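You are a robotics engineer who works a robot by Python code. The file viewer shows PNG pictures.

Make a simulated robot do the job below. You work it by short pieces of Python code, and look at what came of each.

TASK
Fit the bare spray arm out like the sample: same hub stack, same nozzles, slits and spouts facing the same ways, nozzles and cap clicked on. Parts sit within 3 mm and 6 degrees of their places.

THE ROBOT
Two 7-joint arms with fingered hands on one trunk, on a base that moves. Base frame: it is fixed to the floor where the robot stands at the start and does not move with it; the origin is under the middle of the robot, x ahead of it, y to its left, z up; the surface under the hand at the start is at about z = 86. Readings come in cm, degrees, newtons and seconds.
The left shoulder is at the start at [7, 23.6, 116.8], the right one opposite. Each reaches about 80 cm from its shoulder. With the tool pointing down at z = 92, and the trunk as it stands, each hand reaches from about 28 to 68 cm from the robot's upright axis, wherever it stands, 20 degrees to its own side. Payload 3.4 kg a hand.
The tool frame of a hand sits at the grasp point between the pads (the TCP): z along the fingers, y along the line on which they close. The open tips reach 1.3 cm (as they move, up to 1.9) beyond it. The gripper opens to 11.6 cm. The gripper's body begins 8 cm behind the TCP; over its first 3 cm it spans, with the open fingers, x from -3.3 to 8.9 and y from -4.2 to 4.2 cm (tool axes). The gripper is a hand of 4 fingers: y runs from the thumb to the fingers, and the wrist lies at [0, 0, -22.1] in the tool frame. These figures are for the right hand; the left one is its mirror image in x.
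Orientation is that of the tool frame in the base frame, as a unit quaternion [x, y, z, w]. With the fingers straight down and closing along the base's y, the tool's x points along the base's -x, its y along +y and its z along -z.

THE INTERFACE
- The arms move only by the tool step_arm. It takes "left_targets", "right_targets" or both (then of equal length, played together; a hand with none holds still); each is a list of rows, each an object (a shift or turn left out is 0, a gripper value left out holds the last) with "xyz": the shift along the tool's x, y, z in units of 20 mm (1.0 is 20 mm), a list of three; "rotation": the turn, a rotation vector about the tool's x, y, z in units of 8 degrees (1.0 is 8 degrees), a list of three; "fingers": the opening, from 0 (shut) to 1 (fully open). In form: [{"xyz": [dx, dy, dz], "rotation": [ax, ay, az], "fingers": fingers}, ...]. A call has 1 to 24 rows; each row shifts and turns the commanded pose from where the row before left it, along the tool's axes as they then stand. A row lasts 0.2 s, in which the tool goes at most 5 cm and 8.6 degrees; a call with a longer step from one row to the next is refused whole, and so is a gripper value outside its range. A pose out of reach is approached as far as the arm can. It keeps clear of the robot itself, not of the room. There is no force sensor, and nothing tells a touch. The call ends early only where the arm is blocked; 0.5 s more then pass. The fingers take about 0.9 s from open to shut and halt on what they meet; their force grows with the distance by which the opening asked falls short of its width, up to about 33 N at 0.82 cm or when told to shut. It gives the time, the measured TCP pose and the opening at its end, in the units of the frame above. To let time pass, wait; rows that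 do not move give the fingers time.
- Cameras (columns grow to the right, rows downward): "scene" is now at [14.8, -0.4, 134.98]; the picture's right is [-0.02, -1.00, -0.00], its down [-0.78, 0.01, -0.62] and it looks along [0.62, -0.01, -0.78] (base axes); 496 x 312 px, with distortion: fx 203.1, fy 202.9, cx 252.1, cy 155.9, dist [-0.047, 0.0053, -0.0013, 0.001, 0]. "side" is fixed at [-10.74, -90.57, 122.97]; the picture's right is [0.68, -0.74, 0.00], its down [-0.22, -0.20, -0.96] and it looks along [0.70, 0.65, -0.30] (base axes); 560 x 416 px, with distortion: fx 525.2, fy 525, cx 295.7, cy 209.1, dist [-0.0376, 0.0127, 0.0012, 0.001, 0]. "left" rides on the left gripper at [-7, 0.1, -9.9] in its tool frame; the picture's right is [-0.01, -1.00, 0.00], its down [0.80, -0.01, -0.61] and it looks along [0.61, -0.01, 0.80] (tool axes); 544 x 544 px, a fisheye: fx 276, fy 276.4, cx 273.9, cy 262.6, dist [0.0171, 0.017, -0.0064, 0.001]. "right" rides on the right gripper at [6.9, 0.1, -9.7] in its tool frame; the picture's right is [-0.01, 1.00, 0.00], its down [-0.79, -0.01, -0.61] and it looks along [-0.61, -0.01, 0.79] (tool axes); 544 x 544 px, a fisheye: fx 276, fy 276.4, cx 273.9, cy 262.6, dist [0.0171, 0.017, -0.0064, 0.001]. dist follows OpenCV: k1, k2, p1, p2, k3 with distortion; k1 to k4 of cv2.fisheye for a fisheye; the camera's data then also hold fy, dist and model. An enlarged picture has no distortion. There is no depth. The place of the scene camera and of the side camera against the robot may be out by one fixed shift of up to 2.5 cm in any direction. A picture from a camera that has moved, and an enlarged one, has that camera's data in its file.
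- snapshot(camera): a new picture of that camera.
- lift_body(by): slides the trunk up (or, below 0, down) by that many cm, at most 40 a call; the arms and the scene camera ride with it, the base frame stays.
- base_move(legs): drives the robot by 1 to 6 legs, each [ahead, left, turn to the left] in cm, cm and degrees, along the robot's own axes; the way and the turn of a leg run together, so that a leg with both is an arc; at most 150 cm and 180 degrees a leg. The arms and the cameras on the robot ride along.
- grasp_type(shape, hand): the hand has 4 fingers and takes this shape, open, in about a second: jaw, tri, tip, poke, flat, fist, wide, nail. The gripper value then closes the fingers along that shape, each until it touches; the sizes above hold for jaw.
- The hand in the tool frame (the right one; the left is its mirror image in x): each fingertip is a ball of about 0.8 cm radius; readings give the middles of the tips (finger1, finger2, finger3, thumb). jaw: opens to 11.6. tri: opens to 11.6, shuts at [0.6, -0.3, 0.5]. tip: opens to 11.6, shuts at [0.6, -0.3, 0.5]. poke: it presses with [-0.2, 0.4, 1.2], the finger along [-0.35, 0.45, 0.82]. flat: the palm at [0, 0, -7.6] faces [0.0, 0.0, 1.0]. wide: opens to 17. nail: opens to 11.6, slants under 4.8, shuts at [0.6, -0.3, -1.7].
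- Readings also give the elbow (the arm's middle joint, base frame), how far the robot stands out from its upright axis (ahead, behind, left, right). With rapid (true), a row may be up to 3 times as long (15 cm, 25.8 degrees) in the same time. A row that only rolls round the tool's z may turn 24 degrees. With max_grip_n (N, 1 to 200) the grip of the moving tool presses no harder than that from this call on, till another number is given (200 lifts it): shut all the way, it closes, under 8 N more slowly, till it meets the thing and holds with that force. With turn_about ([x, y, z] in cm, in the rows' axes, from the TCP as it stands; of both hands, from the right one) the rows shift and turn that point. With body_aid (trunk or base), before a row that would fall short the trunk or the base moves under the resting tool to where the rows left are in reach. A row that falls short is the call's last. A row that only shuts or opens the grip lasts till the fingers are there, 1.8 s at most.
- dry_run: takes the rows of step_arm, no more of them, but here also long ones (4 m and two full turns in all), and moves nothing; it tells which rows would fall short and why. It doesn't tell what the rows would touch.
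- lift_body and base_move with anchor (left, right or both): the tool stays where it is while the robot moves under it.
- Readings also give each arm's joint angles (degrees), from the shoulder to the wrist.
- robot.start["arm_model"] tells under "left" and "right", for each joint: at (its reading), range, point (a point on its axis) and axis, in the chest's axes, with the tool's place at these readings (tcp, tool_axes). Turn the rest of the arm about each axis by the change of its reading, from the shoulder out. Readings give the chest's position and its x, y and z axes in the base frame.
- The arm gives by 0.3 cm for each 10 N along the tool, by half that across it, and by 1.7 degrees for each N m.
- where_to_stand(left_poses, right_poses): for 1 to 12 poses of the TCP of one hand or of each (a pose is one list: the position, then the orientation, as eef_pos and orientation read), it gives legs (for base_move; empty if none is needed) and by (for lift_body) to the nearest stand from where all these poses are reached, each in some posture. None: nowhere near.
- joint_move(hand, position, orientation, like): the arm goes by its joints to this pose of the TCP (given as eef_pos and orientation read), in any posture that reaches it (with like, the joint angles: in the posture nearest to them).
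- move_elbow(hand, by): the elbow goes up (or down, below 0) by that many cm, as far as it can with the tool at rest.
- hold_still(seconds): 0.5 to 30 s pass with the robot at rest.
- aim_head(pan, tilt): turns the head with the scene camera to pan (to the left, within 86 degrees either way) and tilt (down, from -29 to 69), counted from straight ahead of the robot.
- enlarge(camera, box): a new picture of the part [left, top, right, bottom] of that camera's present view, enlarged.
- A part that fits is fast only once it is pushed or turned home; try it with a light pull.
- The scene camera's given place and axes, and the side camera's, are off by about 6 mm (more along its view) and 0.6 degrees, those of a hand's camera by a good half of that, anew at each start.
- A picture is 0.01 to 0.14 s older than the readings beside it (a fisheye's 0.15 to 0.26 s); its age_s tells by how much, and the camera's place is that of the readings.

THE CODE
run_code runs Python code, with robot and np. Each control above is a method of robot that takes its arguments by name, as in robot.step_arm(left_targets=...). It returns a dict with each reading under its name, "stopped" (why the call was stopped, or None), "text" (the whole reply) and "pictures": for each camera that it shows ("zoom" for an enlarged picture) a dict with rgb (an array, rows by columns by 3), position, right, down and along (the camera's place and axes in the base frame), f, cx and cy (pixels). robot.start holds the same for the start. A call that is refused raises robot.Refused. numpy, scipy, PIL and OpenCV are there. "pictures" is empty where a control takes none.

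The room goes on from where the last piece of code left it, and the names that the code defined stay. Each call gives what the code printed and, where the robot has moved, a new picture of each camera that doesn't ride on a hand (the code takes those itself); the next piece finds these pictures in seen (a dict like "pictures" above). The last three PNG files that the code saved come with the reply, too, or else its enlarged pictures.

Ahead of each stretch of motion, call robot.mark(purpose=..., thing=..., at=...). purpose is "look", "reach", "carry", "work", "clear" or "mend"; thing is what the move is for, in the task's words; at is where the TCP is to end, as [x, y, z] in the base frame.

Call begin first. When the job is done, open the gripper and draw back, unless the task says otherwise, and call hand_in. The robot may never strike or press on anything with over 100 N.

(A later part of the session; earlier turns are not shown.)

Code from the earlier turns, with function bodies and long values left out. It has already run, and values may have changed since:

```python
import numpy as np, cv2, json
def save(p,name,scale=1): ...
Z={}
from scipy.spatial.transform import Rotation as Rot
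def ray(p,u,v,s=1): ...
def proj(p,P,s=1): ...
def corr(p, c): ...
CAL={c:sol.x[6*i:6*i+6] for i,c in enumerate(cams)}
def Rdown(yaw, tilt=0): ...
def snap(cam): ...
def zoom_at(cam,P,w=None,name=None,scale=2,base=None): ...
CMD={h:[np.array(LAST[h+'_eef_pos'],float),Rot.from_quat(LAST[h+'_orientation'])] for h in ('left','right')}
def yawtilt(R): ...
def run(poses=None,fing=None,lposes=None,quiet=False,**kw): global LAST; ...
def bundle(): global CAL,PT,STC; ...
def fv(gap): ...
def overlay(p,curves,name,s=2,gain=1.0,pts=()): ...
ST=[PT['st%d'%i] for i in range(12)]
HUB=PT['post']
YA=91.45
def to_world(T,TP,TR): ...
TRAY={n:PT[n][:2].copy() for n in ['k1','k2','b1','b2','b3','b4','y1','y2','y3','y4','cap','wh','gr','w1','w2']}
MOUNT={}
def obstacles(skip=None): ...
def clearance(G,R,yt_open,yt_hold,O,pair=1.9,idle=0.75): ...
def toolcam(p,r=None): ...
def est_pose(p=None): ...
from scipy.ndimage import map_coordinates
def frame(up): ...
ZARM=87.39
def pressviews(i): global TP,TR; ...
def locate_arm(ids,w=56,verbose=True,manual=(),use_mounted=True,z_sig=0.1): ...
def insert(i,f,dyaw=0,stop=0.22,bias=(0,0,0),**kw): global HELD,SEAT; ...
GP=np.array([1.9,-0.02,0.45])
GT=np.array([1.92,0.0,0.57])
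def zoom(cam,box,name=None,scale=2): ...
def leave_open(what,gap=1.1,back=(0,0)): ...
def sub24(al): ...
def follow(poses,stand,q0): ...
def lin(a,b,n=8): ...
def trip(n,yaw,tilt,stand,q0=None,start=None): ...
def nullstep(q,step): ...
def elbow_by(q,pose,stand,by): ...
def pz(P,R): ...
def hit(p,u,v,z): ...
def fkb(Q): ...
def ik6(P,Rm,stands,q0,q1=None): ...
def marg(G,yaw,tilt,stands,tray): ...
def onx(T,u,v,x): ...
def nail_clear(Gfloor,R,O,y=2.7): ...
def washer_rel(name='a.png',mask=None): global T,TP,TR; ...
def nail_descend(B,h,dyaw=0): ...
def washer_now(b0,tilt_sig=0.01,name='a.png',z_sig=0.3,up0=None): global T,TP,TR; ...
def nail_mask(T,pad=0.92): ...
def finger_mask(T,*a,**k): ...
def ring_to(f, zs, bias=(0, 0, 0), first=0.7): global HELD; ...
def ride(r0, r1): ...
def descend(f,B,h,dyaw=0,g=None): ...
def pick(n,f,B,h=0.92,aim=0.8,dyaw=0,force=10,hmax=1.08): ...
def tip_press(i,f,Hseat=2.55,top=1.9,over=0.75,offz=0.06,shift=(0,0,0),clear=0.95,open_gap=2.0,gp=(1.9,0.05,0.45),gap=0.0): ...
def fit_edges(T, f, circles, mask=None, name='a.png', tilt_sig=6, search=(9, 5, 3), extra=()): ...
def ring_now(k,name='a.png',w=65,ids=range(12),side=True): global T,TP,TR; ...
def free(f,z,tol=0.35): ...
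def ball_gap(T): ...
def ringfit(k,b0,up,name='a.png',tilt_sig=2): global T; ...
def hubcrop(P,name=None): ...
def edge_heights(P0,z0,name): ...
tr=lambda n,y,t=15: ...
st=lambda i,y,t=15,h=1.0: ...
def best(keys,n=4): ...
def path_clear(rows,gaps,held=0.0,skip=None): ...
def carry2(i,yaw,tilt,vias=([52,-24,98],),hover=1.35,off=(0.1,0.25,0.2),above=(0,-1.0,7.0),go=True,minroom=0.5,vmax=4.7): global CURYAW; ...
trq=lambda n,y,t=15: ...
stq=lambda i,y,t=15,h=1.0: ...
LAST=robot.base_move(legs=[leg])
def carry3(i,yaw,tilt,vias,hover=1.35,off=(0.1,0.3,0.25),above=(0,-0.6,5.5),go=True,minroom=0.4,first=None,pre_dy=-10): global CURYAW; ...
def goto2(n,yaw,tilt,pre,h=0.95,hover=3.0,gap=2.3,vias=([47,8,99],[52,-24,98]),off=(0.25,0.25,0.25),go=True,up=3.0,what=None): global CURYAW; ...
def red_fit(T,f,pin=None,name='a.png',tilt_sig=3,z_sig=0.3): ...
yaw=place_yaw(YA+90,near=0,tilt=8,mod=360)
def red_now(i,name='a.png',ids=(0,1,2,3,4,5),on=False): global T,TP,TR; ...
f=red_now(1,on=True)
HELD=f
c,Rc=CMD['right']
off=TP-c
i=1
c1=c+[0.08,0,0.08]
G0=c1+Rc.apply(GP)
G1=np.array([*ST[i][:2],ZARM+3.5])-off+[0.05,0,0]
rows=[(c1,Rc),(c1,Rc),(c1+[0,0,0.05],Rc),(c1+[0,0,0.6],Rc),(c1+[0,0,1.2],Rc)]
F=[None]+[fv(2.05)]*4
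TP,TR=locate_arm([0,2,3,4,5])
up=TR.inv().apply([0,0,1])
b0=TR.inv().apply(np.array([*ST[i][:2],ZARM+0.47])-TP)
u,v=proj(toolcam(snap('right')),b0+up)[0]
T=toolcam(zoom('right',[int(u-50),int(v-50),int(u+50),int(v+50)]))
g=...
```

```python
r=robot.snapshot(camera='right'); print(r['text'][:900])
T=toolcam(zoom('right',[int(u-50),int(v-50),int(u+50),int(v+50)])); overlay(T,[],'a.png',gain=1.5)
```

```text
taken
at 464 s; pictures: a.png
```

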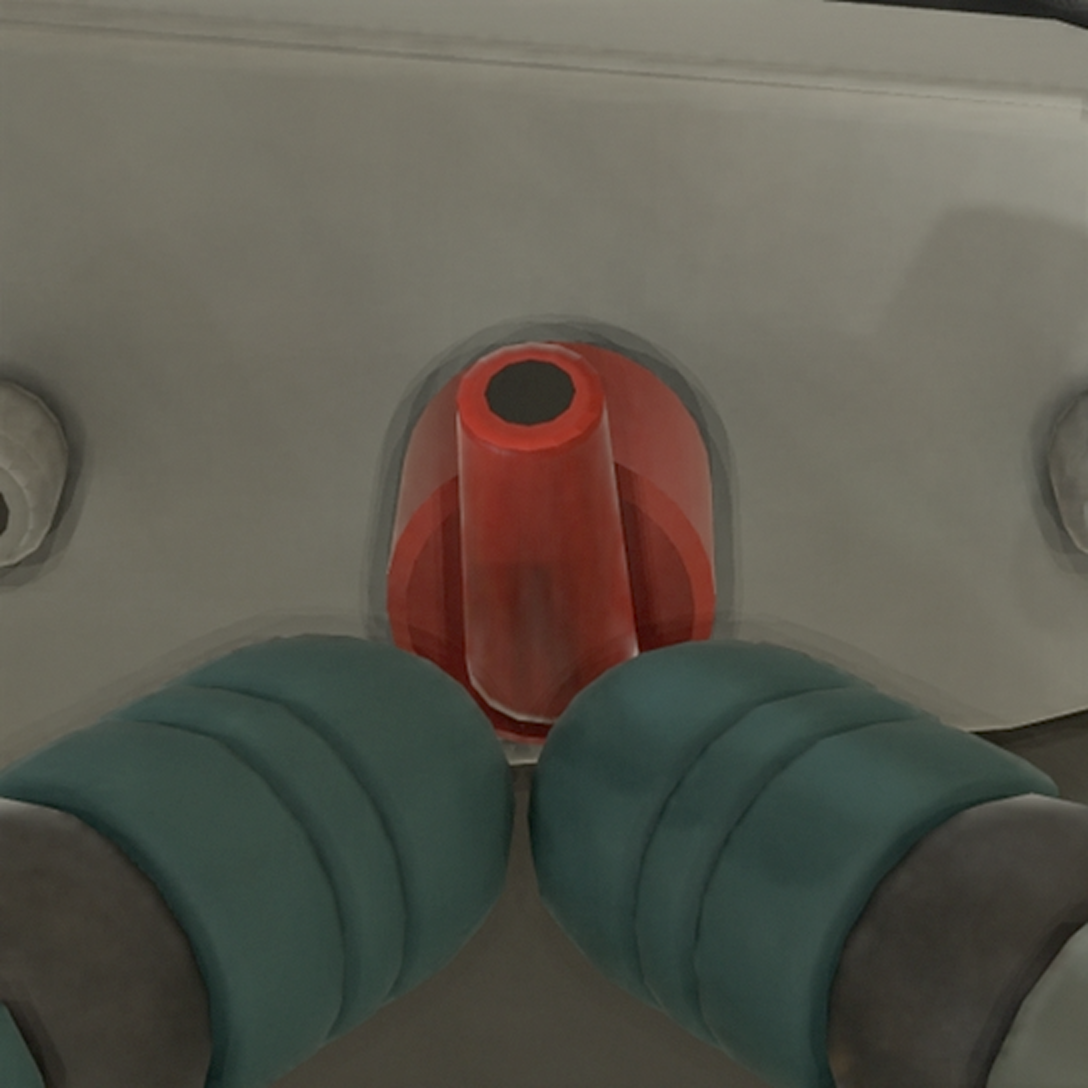

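```python
c,Rc=CMD['right']; run([(c,Rc)]*2,[fv(0.58),None])
T=toolcam(zoom('right',[int(u-50),int(v-50),int(u+50),int(v+50)])); overlay(T,[],'a.png',gain=1.5)
```

```text
t 464.5 stopped None pos [45.77, 34.69, 91.54] err [0.4  0.04 0.31] yaw,lean (np.float64(1.72), array([4.01, 0.06])) gap 0.68 q [74.5, -1.9, -84.3, 67.3, 69.2, -89.8, 3.8] elbow [44.12, 3.65, 114.66] chest z 121.73
  tips [[1.83, 1.07, 0.36], [-1.98, 1.13, 0.52], [-1.9, -1.09, 0.36], [1.91, -1.09, 0.39]]
at 465 s; pictures: scene, side, a.png
```

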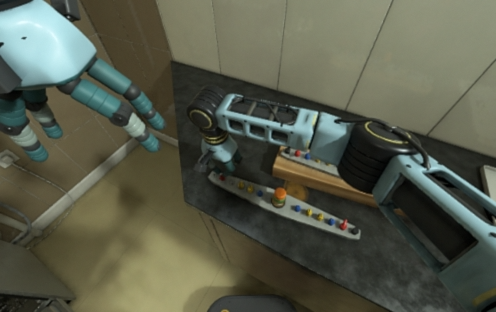

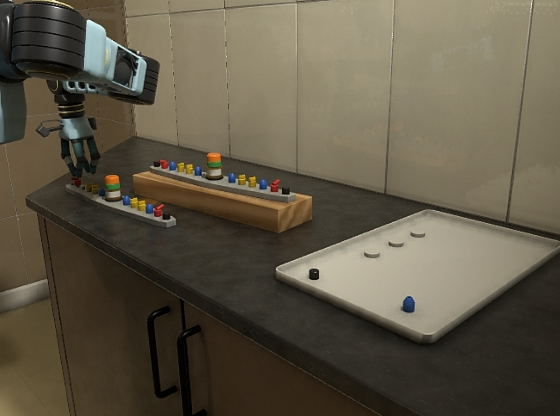

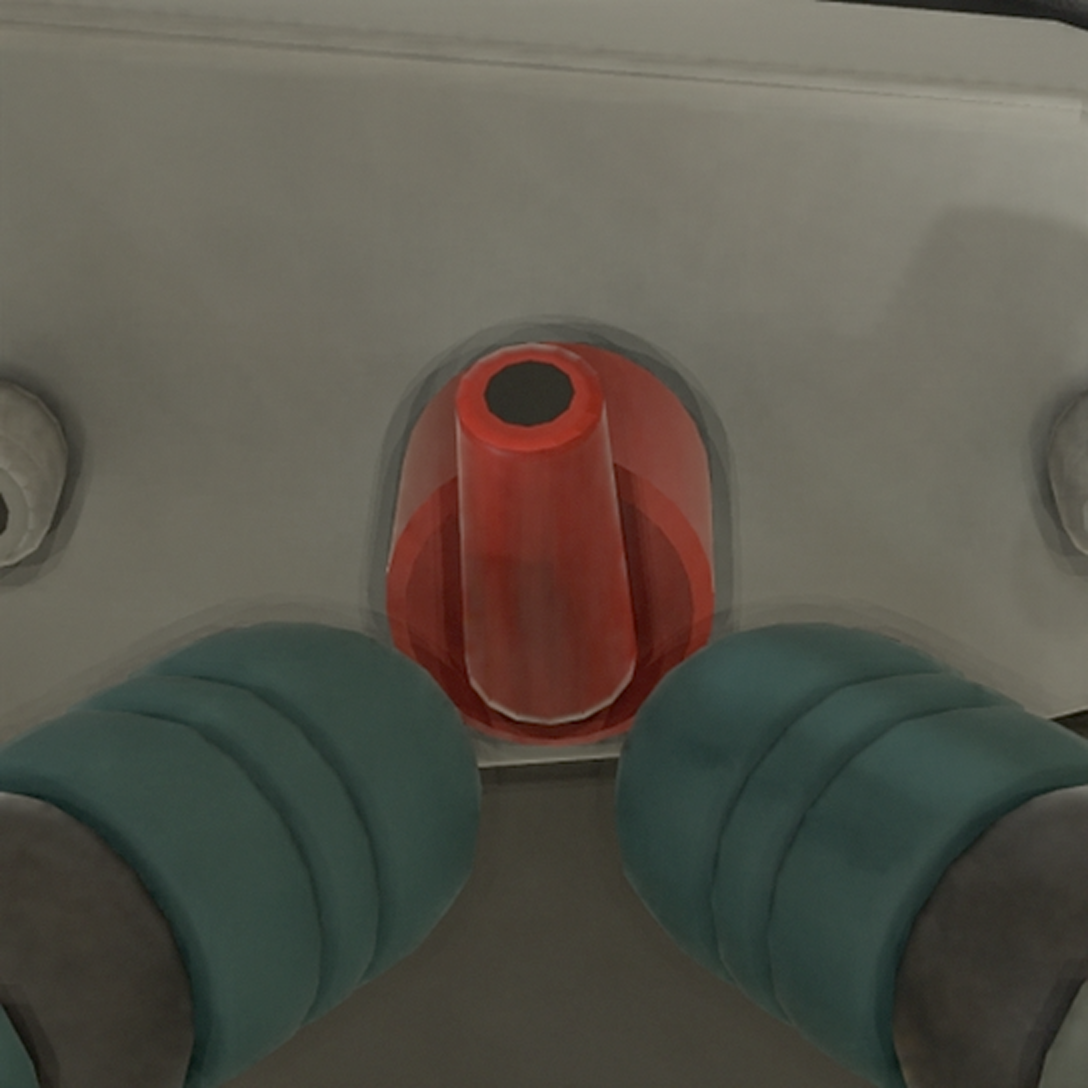

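```python
c,Rc=CMD['right']; G=TP+TR.apply(GP); dxy=np.r_[ST[1][:2]-G[:2]+np.array([0.03,0.0]),0]; H0=G[2]-ZARM; rows=[]
for k,(H,a) in enumerate([(3.05,0),(2.7,0),(2.42,0),(2.25,-0.8),(2.1,-1.8),(1.95,-2.6),(1.6,-2.6),(1.25,-2.6),(0.9,-2.6)]):
    R=Rot.from_euler('z',a,degrees=True)*Rc; rows.append((c+min(1,(k+1)/2)*dxy+[0,0,H-H0]+Rc.apply(GP)-R.apply(GP),R))
run(rows); CURYAW=YA-90-2.6
pressviews(1); T=toolcam(Z['p4']); up=TR.inv().apply([0,0,1]); b0=TR.inv().apply(np.array([*ST[1][:2],ZARM])-TP)
g=red_fit(T,dict(f,b=b0,up=up,dir=TR.inv().apply([-1,-0.03,0])),pin=(b0+0.42*up,0.42,(0.04,0.04,0.3)),tilt_sig=3)
print('base - seat',TP+TR.apply(g['b'])-[*ST[1][:2],ZARM],'want',YA+90)
```

```text
t 466.9 stopped None pos [45.67, 34.76, 89.57] err [0.3  0.15 0.84] yaw,lean (np.float64(-0.79), array([ 3.55, -0.37])) gap 0.72 q [72.5, -2.9, -84.9, 64.5, 68.1, -88.2, 4.8] elbow [43.48, 3.91, 113.78] chest z 121.64
  tips [[1.96, 1.18, 0.45], [-1.98, 1.13, 0.52], [-1.9, -1.09, 0.36], [1.8, -0.97, 0.36]]
[ 0.008 -0.034  1.572] TP-CMD [0.311 0.093 0.802]
r base [2.021 0.02  2.008] shift [0.003 0.002 0.   ] tilt [ 0.292 -0.2  ] az 9.0 n 57 med|e| 0.29
spout az 188.8 len 1.44 lean [0.583 0.185] pinch [0.004 0.017 1.441]
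base - seat [-0.015 -0.003  0.009] want 181.5864882944067
at 467 s; pictures: scene, side, b.png, a.png
```

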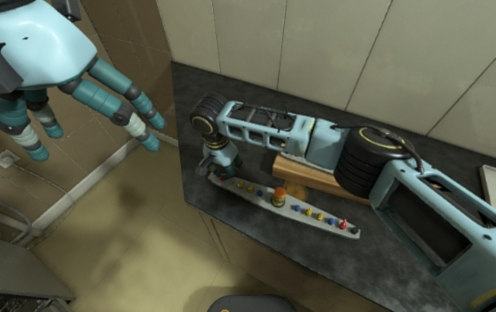

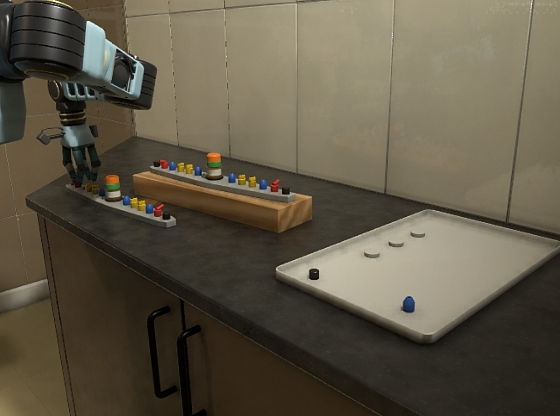

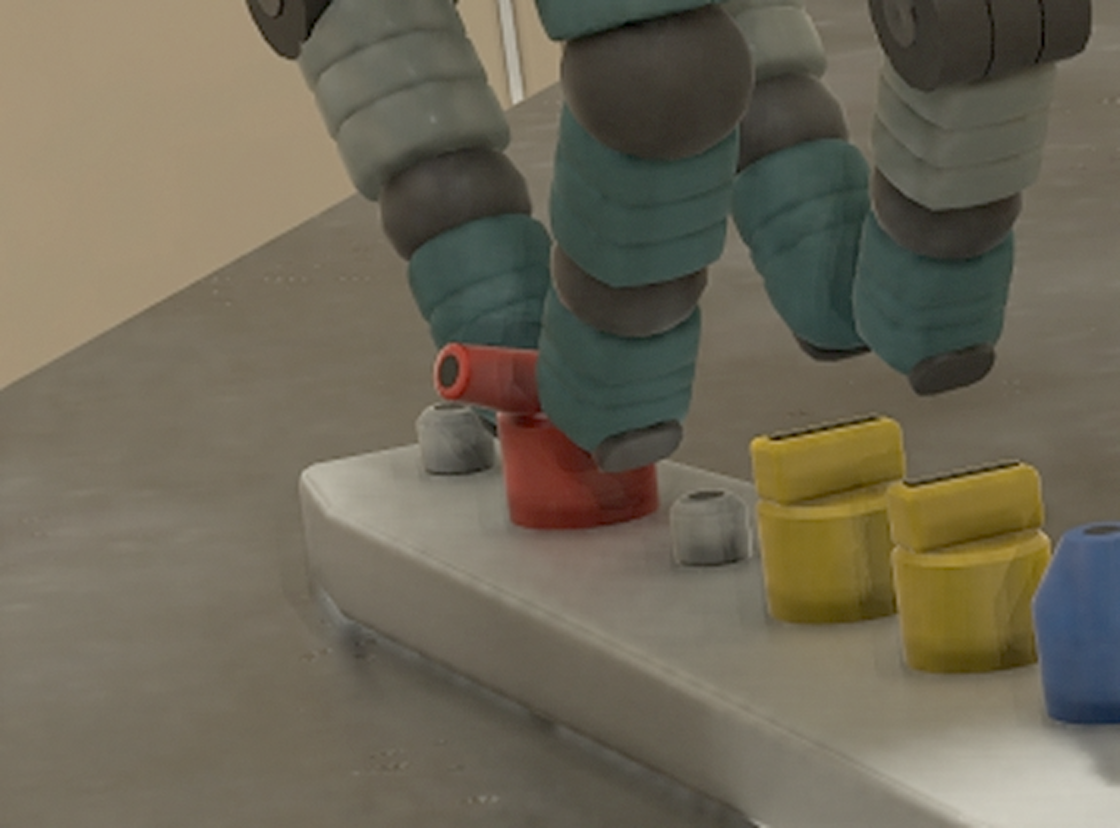

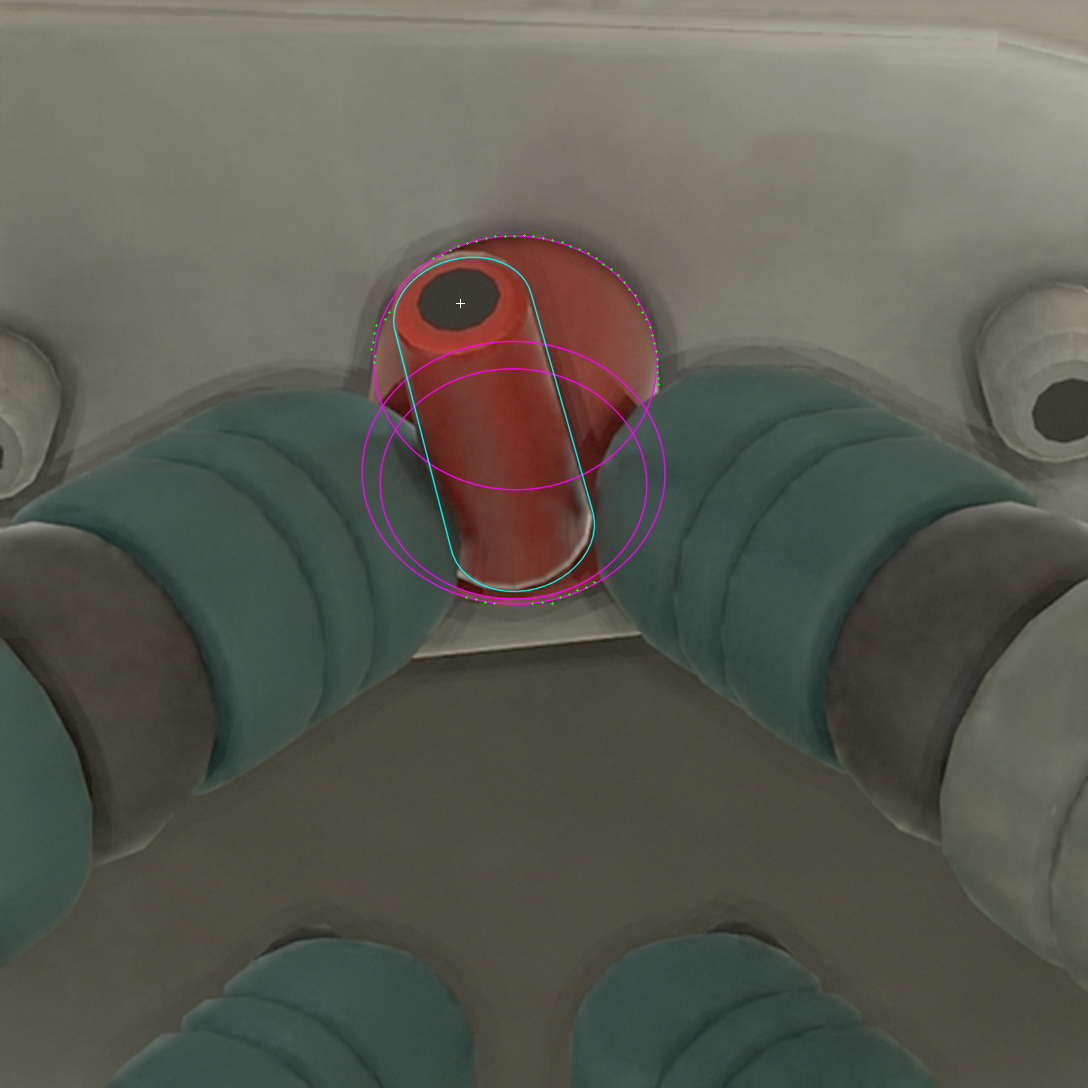

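```python
def red_seated(i=1,name='a.png'):
    global T
    pressviews(i); T=toolcam(Z['p4']); up=TR.inv().apply([0,0,1]); b0=TR.inv().apply(np.array([*ST[i][:2],ZARM])-TP)
    g=red_fit(T,dict(f,b=b0,up=up,dir=TR.inv().apply([-1,-0.08,0])),pin=(b0+0.42*up,0.42,(0.04,0.04,0.3)),tilt_sig=1,name=name)
    print('base - seat',TP+TR.apply(g['b'])-[*ST[i][:2],ZARM],'want',round(YA+90,1),'hand yaw rel. arm model',yawtilt(TR)[0]); return g
c,Rc=CMD['right']; rows=[]
for a in (-2,-4.5,-7,-8):
    R=Rot.from_euler('z',a,degrees=True)*Rc; rows.append((c+Rc.apply(GP)-R.apply(GP),R))
robot.mark(purpose='mend',thing='red nozzle, spout turned back into line',at=[float(x) for x in rows[-1][0]])
run(rows); CURYAW-=8
g=red_seated()
```

```text
t 468.4 stopped None pos [45.7, 34.46, 89.68] err [0.35 0.11 0.95] yaw,lean (np.float64(-8.71), array([ 3.73, -0.74])) gap 0.55 q [73.1, -2.6, -85.5, 65.0, 68.8, -88.4, 13.1] elbow [43.76, 4.02, 113.62] chest z 121.69
  tips [[1.82, 1.12, 0.48], [-1.98, 1.13, 0.52], [-1.9, -1.09, 0.36], [1.82, -1.08, 0.54]]
no slit seen
[ 0.031 -0.006  1.606] TP-CMD [0.337 0.129 0.842]
r base [ 2.042 -0.017  2.045] shift [-0.002  0.    -0.001] tilt [0.124 0.103] az 16.1 n 70 med|e| 0.26
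spout az 188.2 len 1.39 lean [-0.882  0.117] pinch [-0.047 -0.021  1.479]
base - seat [-0.005 -0.003  0.005] want 181.6 hand yaw rel. arm model -8.14
at 468 s; pictures: scene, side, b.png, a.png
```

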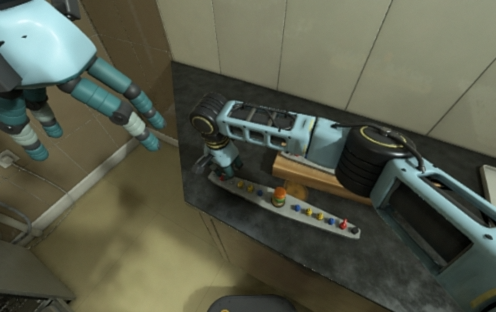

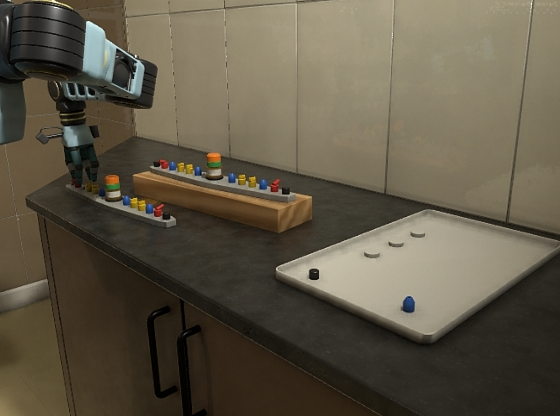

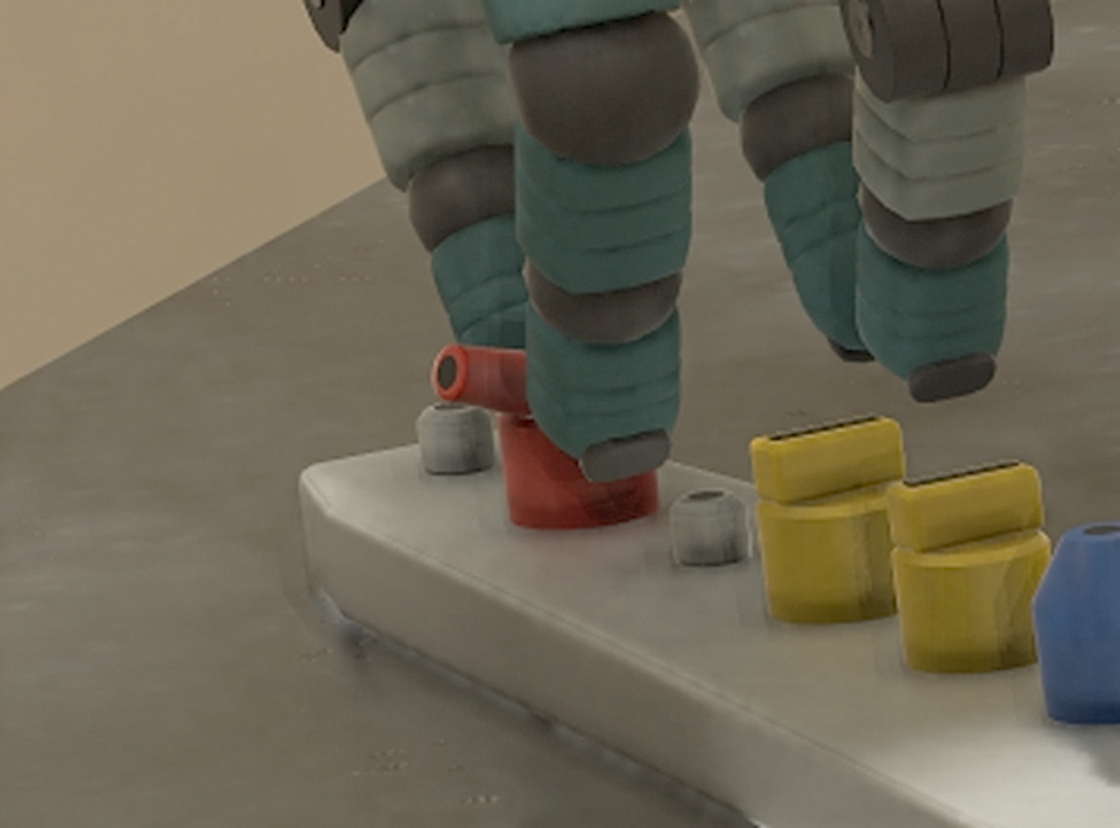

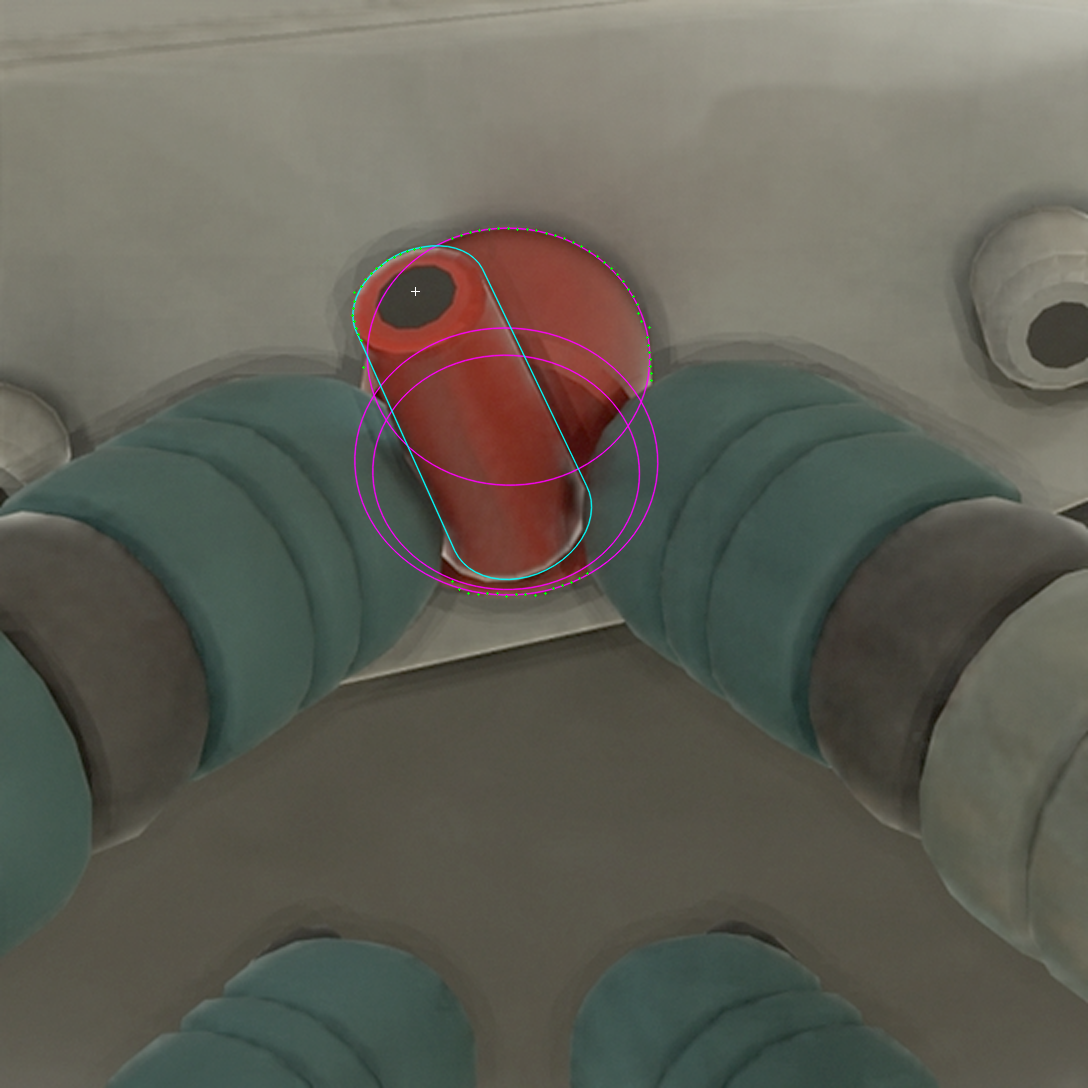

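```python
print(clearance([*ST[1][:2],ZARM+0.95],CMD['right'][1],1.72,1.4,obstacles(1)))
c,Rc=CMD['right']; side0=zoom_at('side',HUB-[0,8,4],150); 
rows=[(c+[0,0,z],Rc) for z in (0.3,0.55,0.55,0.3,0.05)]
run(rows,[None,None,fv(1.85),None,None],quiet=True)
TP,TR=locate_arm([0,2,3,4,5]); e=TP+TR.apply(GT)-[*ST[1][:2],ZARM]; print('pinch - seat',e,'TP-CMD',TP-CMD['right'][0],LAST['right_fingertips'])
T=toolcam(zoom('right',[215,165,335,285])); overlay(T,[],'a.png',gain=1.5)
Z['d8']=zoom_at('side',ST[1]+[0,0,1],50); overlay(Z['d8'],[],'c.png',gain=1.6)
```

```text
(0.06, 'st2')
marks [(0, 0.92, 0.32), (4, 'y', 0.39)] used [(0, 0.0), (4, 0.006)] dpose [-0.038  0.094  0.152  0.033  0.    -0.343]
pinch - seat [ 0.084 -0.026  1.087] TP-CMD [0.396 0.073 0.397] [[1.83, 1.84, 0.4], [-1.89, 1.65, 0.47], [-1.78, -1.67, 0.42], [1.92, -1.76, 0.45]]
at 470 s; pictures: scene, side, a.png, c.png
```

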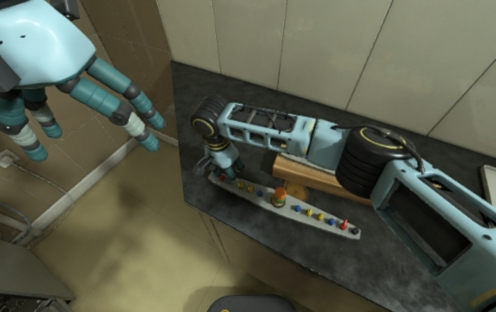

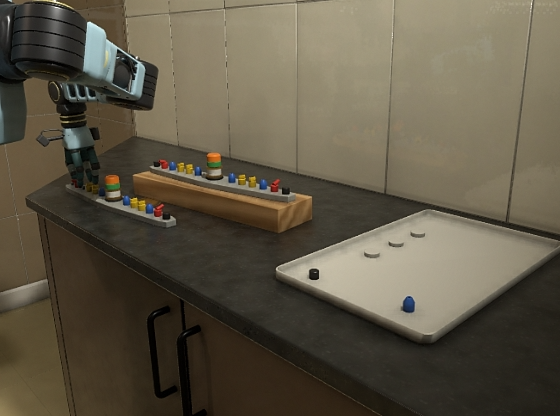

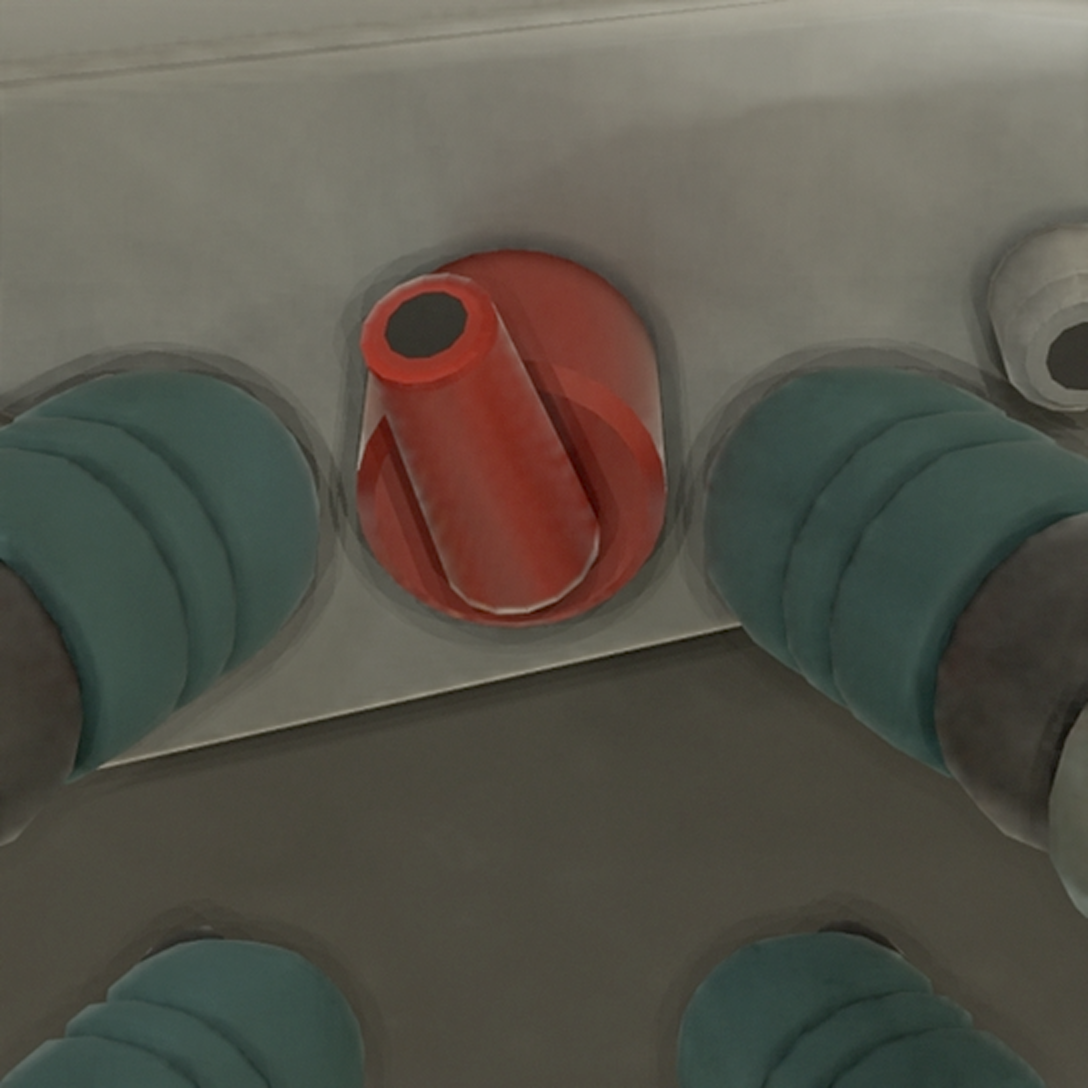

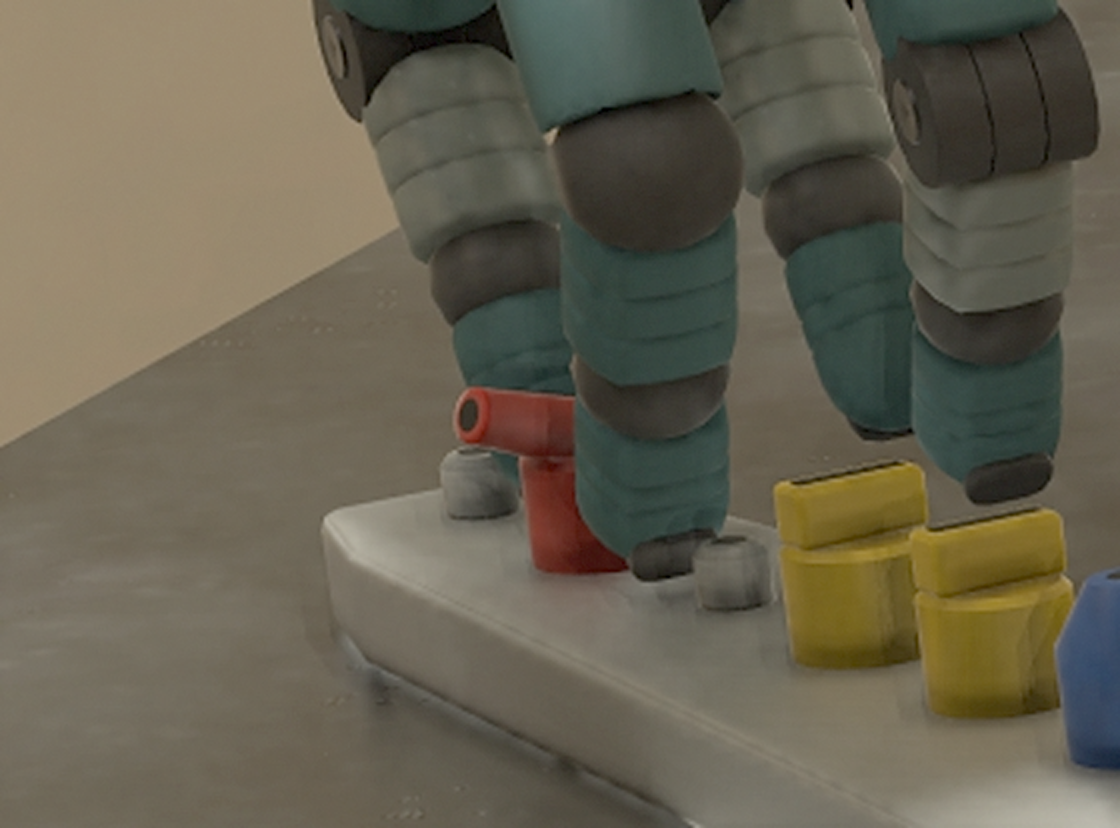

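```python
def dark_dot(q,P,rad=0.19,win=0.7):
    u,v=proj(q,P)[0]; s=q['f']/np.linalg.norm(np.array(P)-q['position']); g=q['rgb'].astype(float).sum(2); yy,xx=np.mgrid[:g.shape[0],:g.shape[1]]; m=np.hypot(xx-u,yy-v)<win*s
    if m.sum()<20: return None
    lo=np.percentile(g[m],2); th=lo+0.45*(np.percentile(g[m],60)-lo); n,lab,st_,cen=cv2.connectedComponentsWithStats(((g<th)&m).astype(np.uint8))
    c=[j for j in range(1,n) if st_[j,4]>0.15*np.pi*(rad*s)**2 and st_[j,4]<2.0*np.pi*(rad*s)**2 and st_[j,4]>0.55*st_[j,2]*st_[j,3]]
    if not c: return None
    j=min(c,key=lambda j: np.hypot(*(cen[j]-[u,v]))); o,d=ray(q,*cen[j]); return o+d*(P[2]-o[2])/d[2]
def arm_from(cam,ids=(0,2,5,6,9)):
    out={}; b=snap(cam)
    for i in ids:
        P=np.array([*ST[i][:2],ZARM+1.93]) if i in MOUNT else ST[i]
        q=zoom_at(cam,P,40 if cam=='side' else 36,base=b); q=corr(q,CAL[cam]+(STC[('scene',1)] if cam=='scene' else 0)); D=dark_dot(q,P)
        if D is not None: out[i]=D
    print(cam,{i:(D-ST[i])[:2].round(2) for i,D in out.items()}); return out
A0=arm_from('side'); A1=arm_from('scene',(5,6,9))
TP,TR=est_pose(); up=TR.inv().apply([0,0,1]); T=toolcam(zoom('right',[215,165,335,285]))
g=red_fit(T,dict(f,b=np.array([2.0,0,1.65]),up=up,dir=frame(up)@np.array([0.96,0.27,0])),tilt_sig=0.5,z_sig=0.2); print(g['az'],yawtilt(TR))
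# arm edges in the hand picture
def edge_line(q,p1,p2,z,half=14):
    pts=[]; g=cv2.GaussianBlur(q['rgb'].astype(np.float32).sum(2),(0,0),0.8)
    for t in np.linspace(0,1,25):
        u,v=(np.array(p1)*(1-t)+np.array(p2)*t)/2; vs=np.arange(v-half/2,v+half/2,0.1); I=map_coordinates(g,[vs,vs*0+u],order=1); k=np.argmin(I[10:]-I[:-10]); o,d=ray(q,u,vs[k+5]); pts.append((o+d*(z-o[2])/d[2])[:2])
    pts=np.array(pts); a=np.polyfit(pts[:,1],pts[:,0],1); return -np.degrees(np.arctan(a[0])),np.std(pts[:,0]-np.polyval(a,pts[:,1]))
Wq=to_world(T,TP,TR); zA=(TP+TR.apply(g['b']))[2]
print('back edge',edge_line(Wq,(130,763),(720,633),zA),'front edge',edge_line(Wq,(20,80),(720,5),zA-0.1))
```

```text
side {0: array([0.87, 1.49]), 5: array([ 0.02, -0.17]), 6: array([-0.05, -0.16]), 9: array([-0.13, -0.16])}
scene {5: array([-0.  , -0.04]), 6: array([-0.09, -0.04]), 9: array([-0.17, -0.05])}
r base [2.087 0.015 1.636] shift [-0.008  0.001 -0.011] tilt [0.204 0.102] az 14.5 n 124 med|e| 0.17
spout az 185.8 len 1.4 lean [-0.569  0.021] pinch [-0.106  0.01   1.074]
14.822429189310888 (np.float64(-8.99), array([ 3.76, -0.82]))
back edge (np.float64(5.844454306946524), np.float64(0.00363101116715745)) front edge (np.float64(-3.4236224632603633), np.float64(0.0029035951564820926))
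at 470 s; pictures: a.png
```

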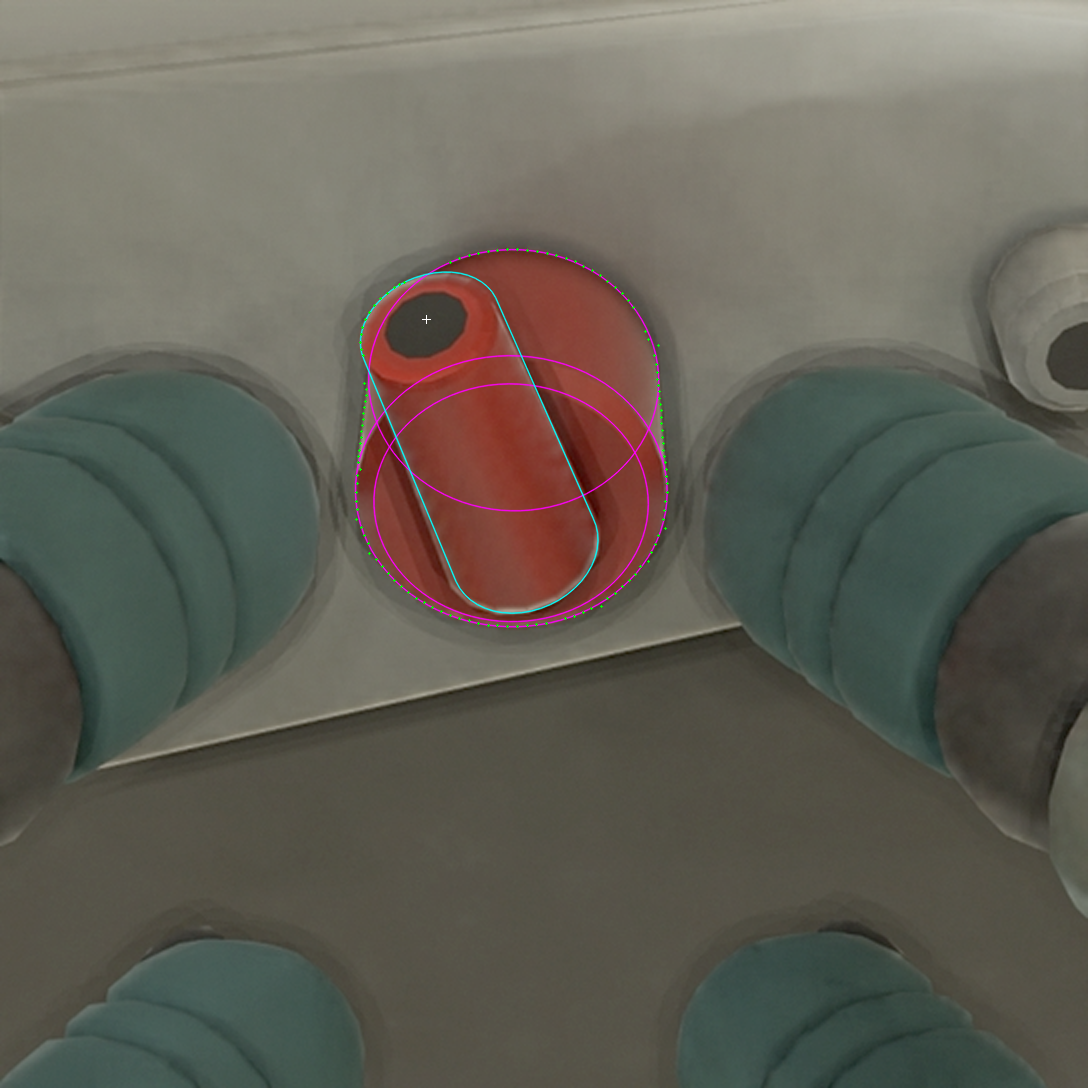

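```python
def red_state(b0,az0,name='a.png',edges=None):
    global T,TP,TR
    TP,TR=est_pose(); up=TR.inv().apply([0,0,1]); T=toolcam(zoom('right',[215,165,335,285]))
    g=red_fit(T,dict(f,b=np.array(b0),up=up,dir=frame(up)@np.array([np.cos(np.radians(az0)),np.sin(np.radians(az0)),0])),tilt_sig=0.7,z_sig=0.2,name=name)
    A=arm_from('side',(5,6,9)); P=np.array([A[i][:2] for i in sorted(A)]); a=-np.degrees(np.arctan(np.polyfit(P[:,1],P[:,0],1)[0]))
    print('tool az',round(g['az'],1),'hand yaw',yawtilt(TR)[0],'arm heading (side)',round(a,2),'TP-CMD',TP-CMD['right'][0]); return g
P=np.array([A0[i][:2] for i in (5,6,9)]); print('arm heading (side) before',-np.degrees(np.arctan(np.polyfit(P[:,1],P[:,0],1)[0])))
c,Rc=CMD['right']; dv=TR.apply(frame(up)@np.array([0.09,0,-0.16])); c=c+dv
robot.mark(purpose='mend',thing='red nozzle, spout turned back into line',at=[float(x) for x in c])
rows=[(c,Rc),(c,Rc),(c-[0,0,0.1],Rc),(c-[0,0,0.2],Rc)]; c=c-[0,0,0.2]
for a in (-1,-2.2,-3.4,-4.4):
    R=Rot.from_euler('z',a,degrees=True)*Rc; rows.append((c+Rc.apply(GT)-R.apply(GT),R))
run(rows,[None,0.0]+[None]*6,max_grip_n=22); CURYAW-=4.4
g=red_state([2.0,0,1.35],16)
```

```text
arm heading (side) before 1.151510627808758
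t 472.0 stopped None pos [45.6, 34.31, 88.81] err [0.37 0.09 0.39] yaw,lean (np.float64(-12.87), array([ 3.7 , -0.88])) gap 0.91 q [72.0, -2.6, -85.5, 65.1, 67.8, -88.3, 17.4] elbow [43.66, 4.17, 113.61] chest z 121.59
  tips [[1.88, 1.28, 0.28], [-1.9, 0.42, 0.42], [-1.93, -0.6, 0.38], [1.78, -1.34, 0.25]]
r base [ 1.898 -0.06   1.241] shift [0.01  0.    0.024] tilt [-0.211  0.624] az 16.7 n 66 med|e| 0.23
spout az 183.8 len 1.4 lean [-0.492  0.187] pinch [ 0.06  -0.061  0.668]
side {5: array([ 0.01, -0.19]), 6: array([-0.07, -0.18]), 9: array([-0.15, -0.17])}
tool az 16.7 hand yaw -12.94 arm heading (side) 1.13 TP-CMD [0.381 0.075 0.432]
at 472 s; pictures: scene, side, a.png
```

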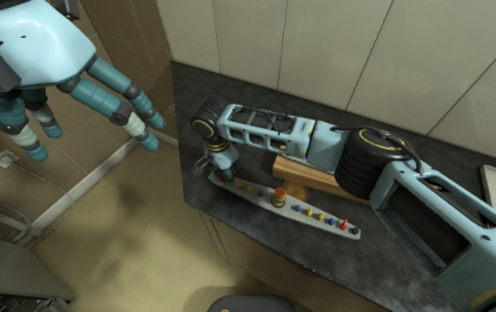

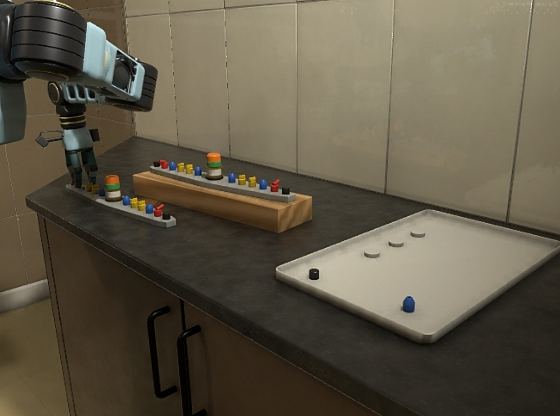

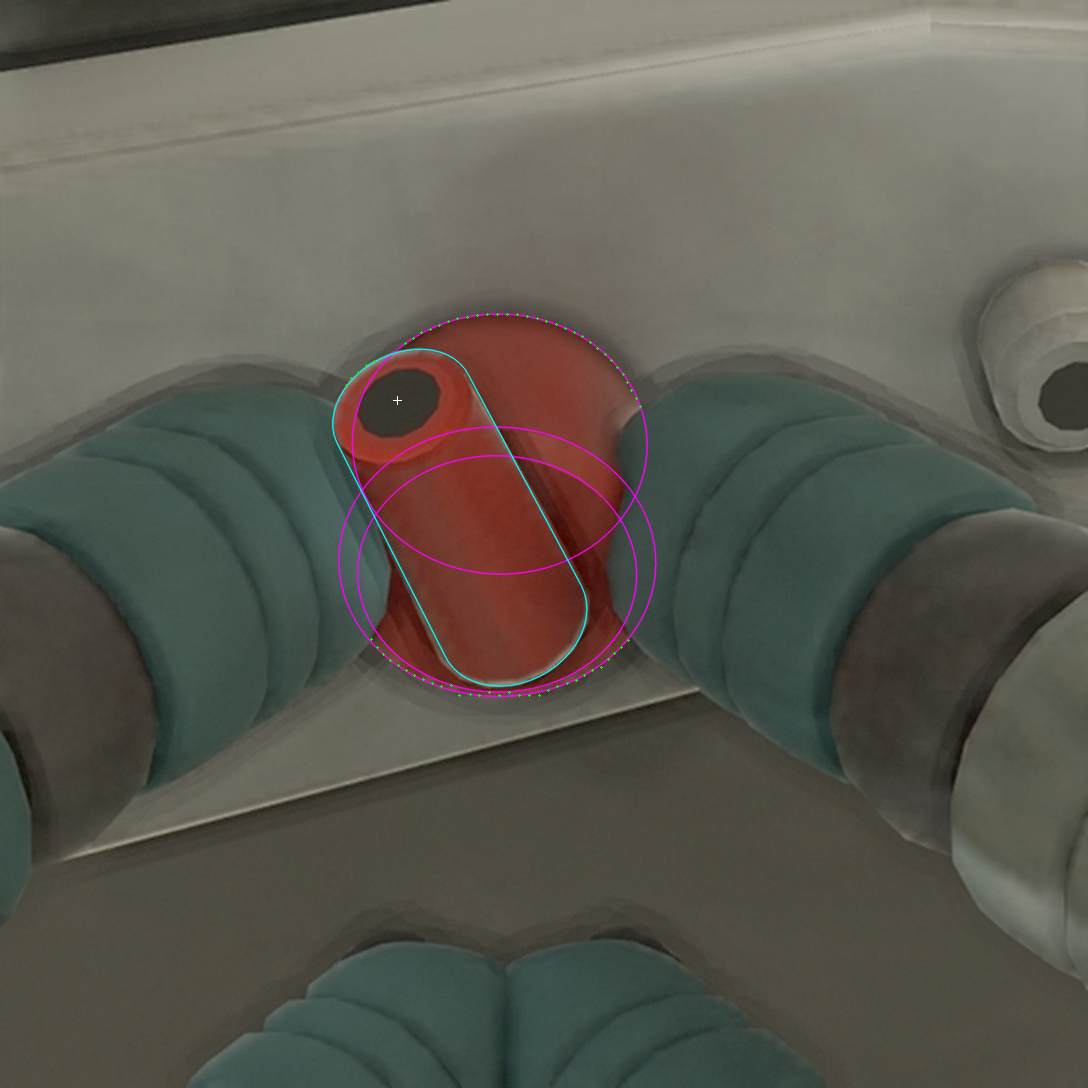

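```python
c,Rc=CMD['right']; rows=[]
for a in (-1.3,-2.7,-4.0):
    R=Rot.from_euler('z',a,degrees=True)*Rc; rows.append((c+Rc.apply(GT)-R.apply(GT),R))
run(rows); CURYAW-=4.0
g=red_state(g['b'],18)
```

```text
t 473.0 stopped None pos [45.54, 34.25, 88.85] err [0.34 0.15 0.43] yaw,lean (np.float64(-17.02), array([ 3.54, -1.11])) gap 0.91 q [71.6, -2.3, -85.0, 65.6, 67.4, -88.7, 21.6] elbow [43.66, 3.79, 113.32] chest z 121.59
  tips [[1.88, 1.28, 0.28], [-1.9, 0.42, 0.42], [-1.93, -0.6, 0.38], [1.78, -1.34, 0.25]]
r base [ 1.875 -0.052  1.24 ] shift [-0.001 -0.003  0.005] tilt [-0.017  0.292] az 16.4 n 67 med|e| 0.16
spout az 179.6 len 1.4 lean [-1.265 -0.018] pinch [ 0.074 -0.057  0.667]
side {5: array([ 0.01, -0.19]), 6: array([-0.07, -0.19]), 9: array([-0.14, -0.18])}
tool az 16.6 hand yaw -17.03 arm heading (side) 1.15 TP-CMD [0.339 0.053 0.458]
at 473 s; pictures: scene, side, a.png
```

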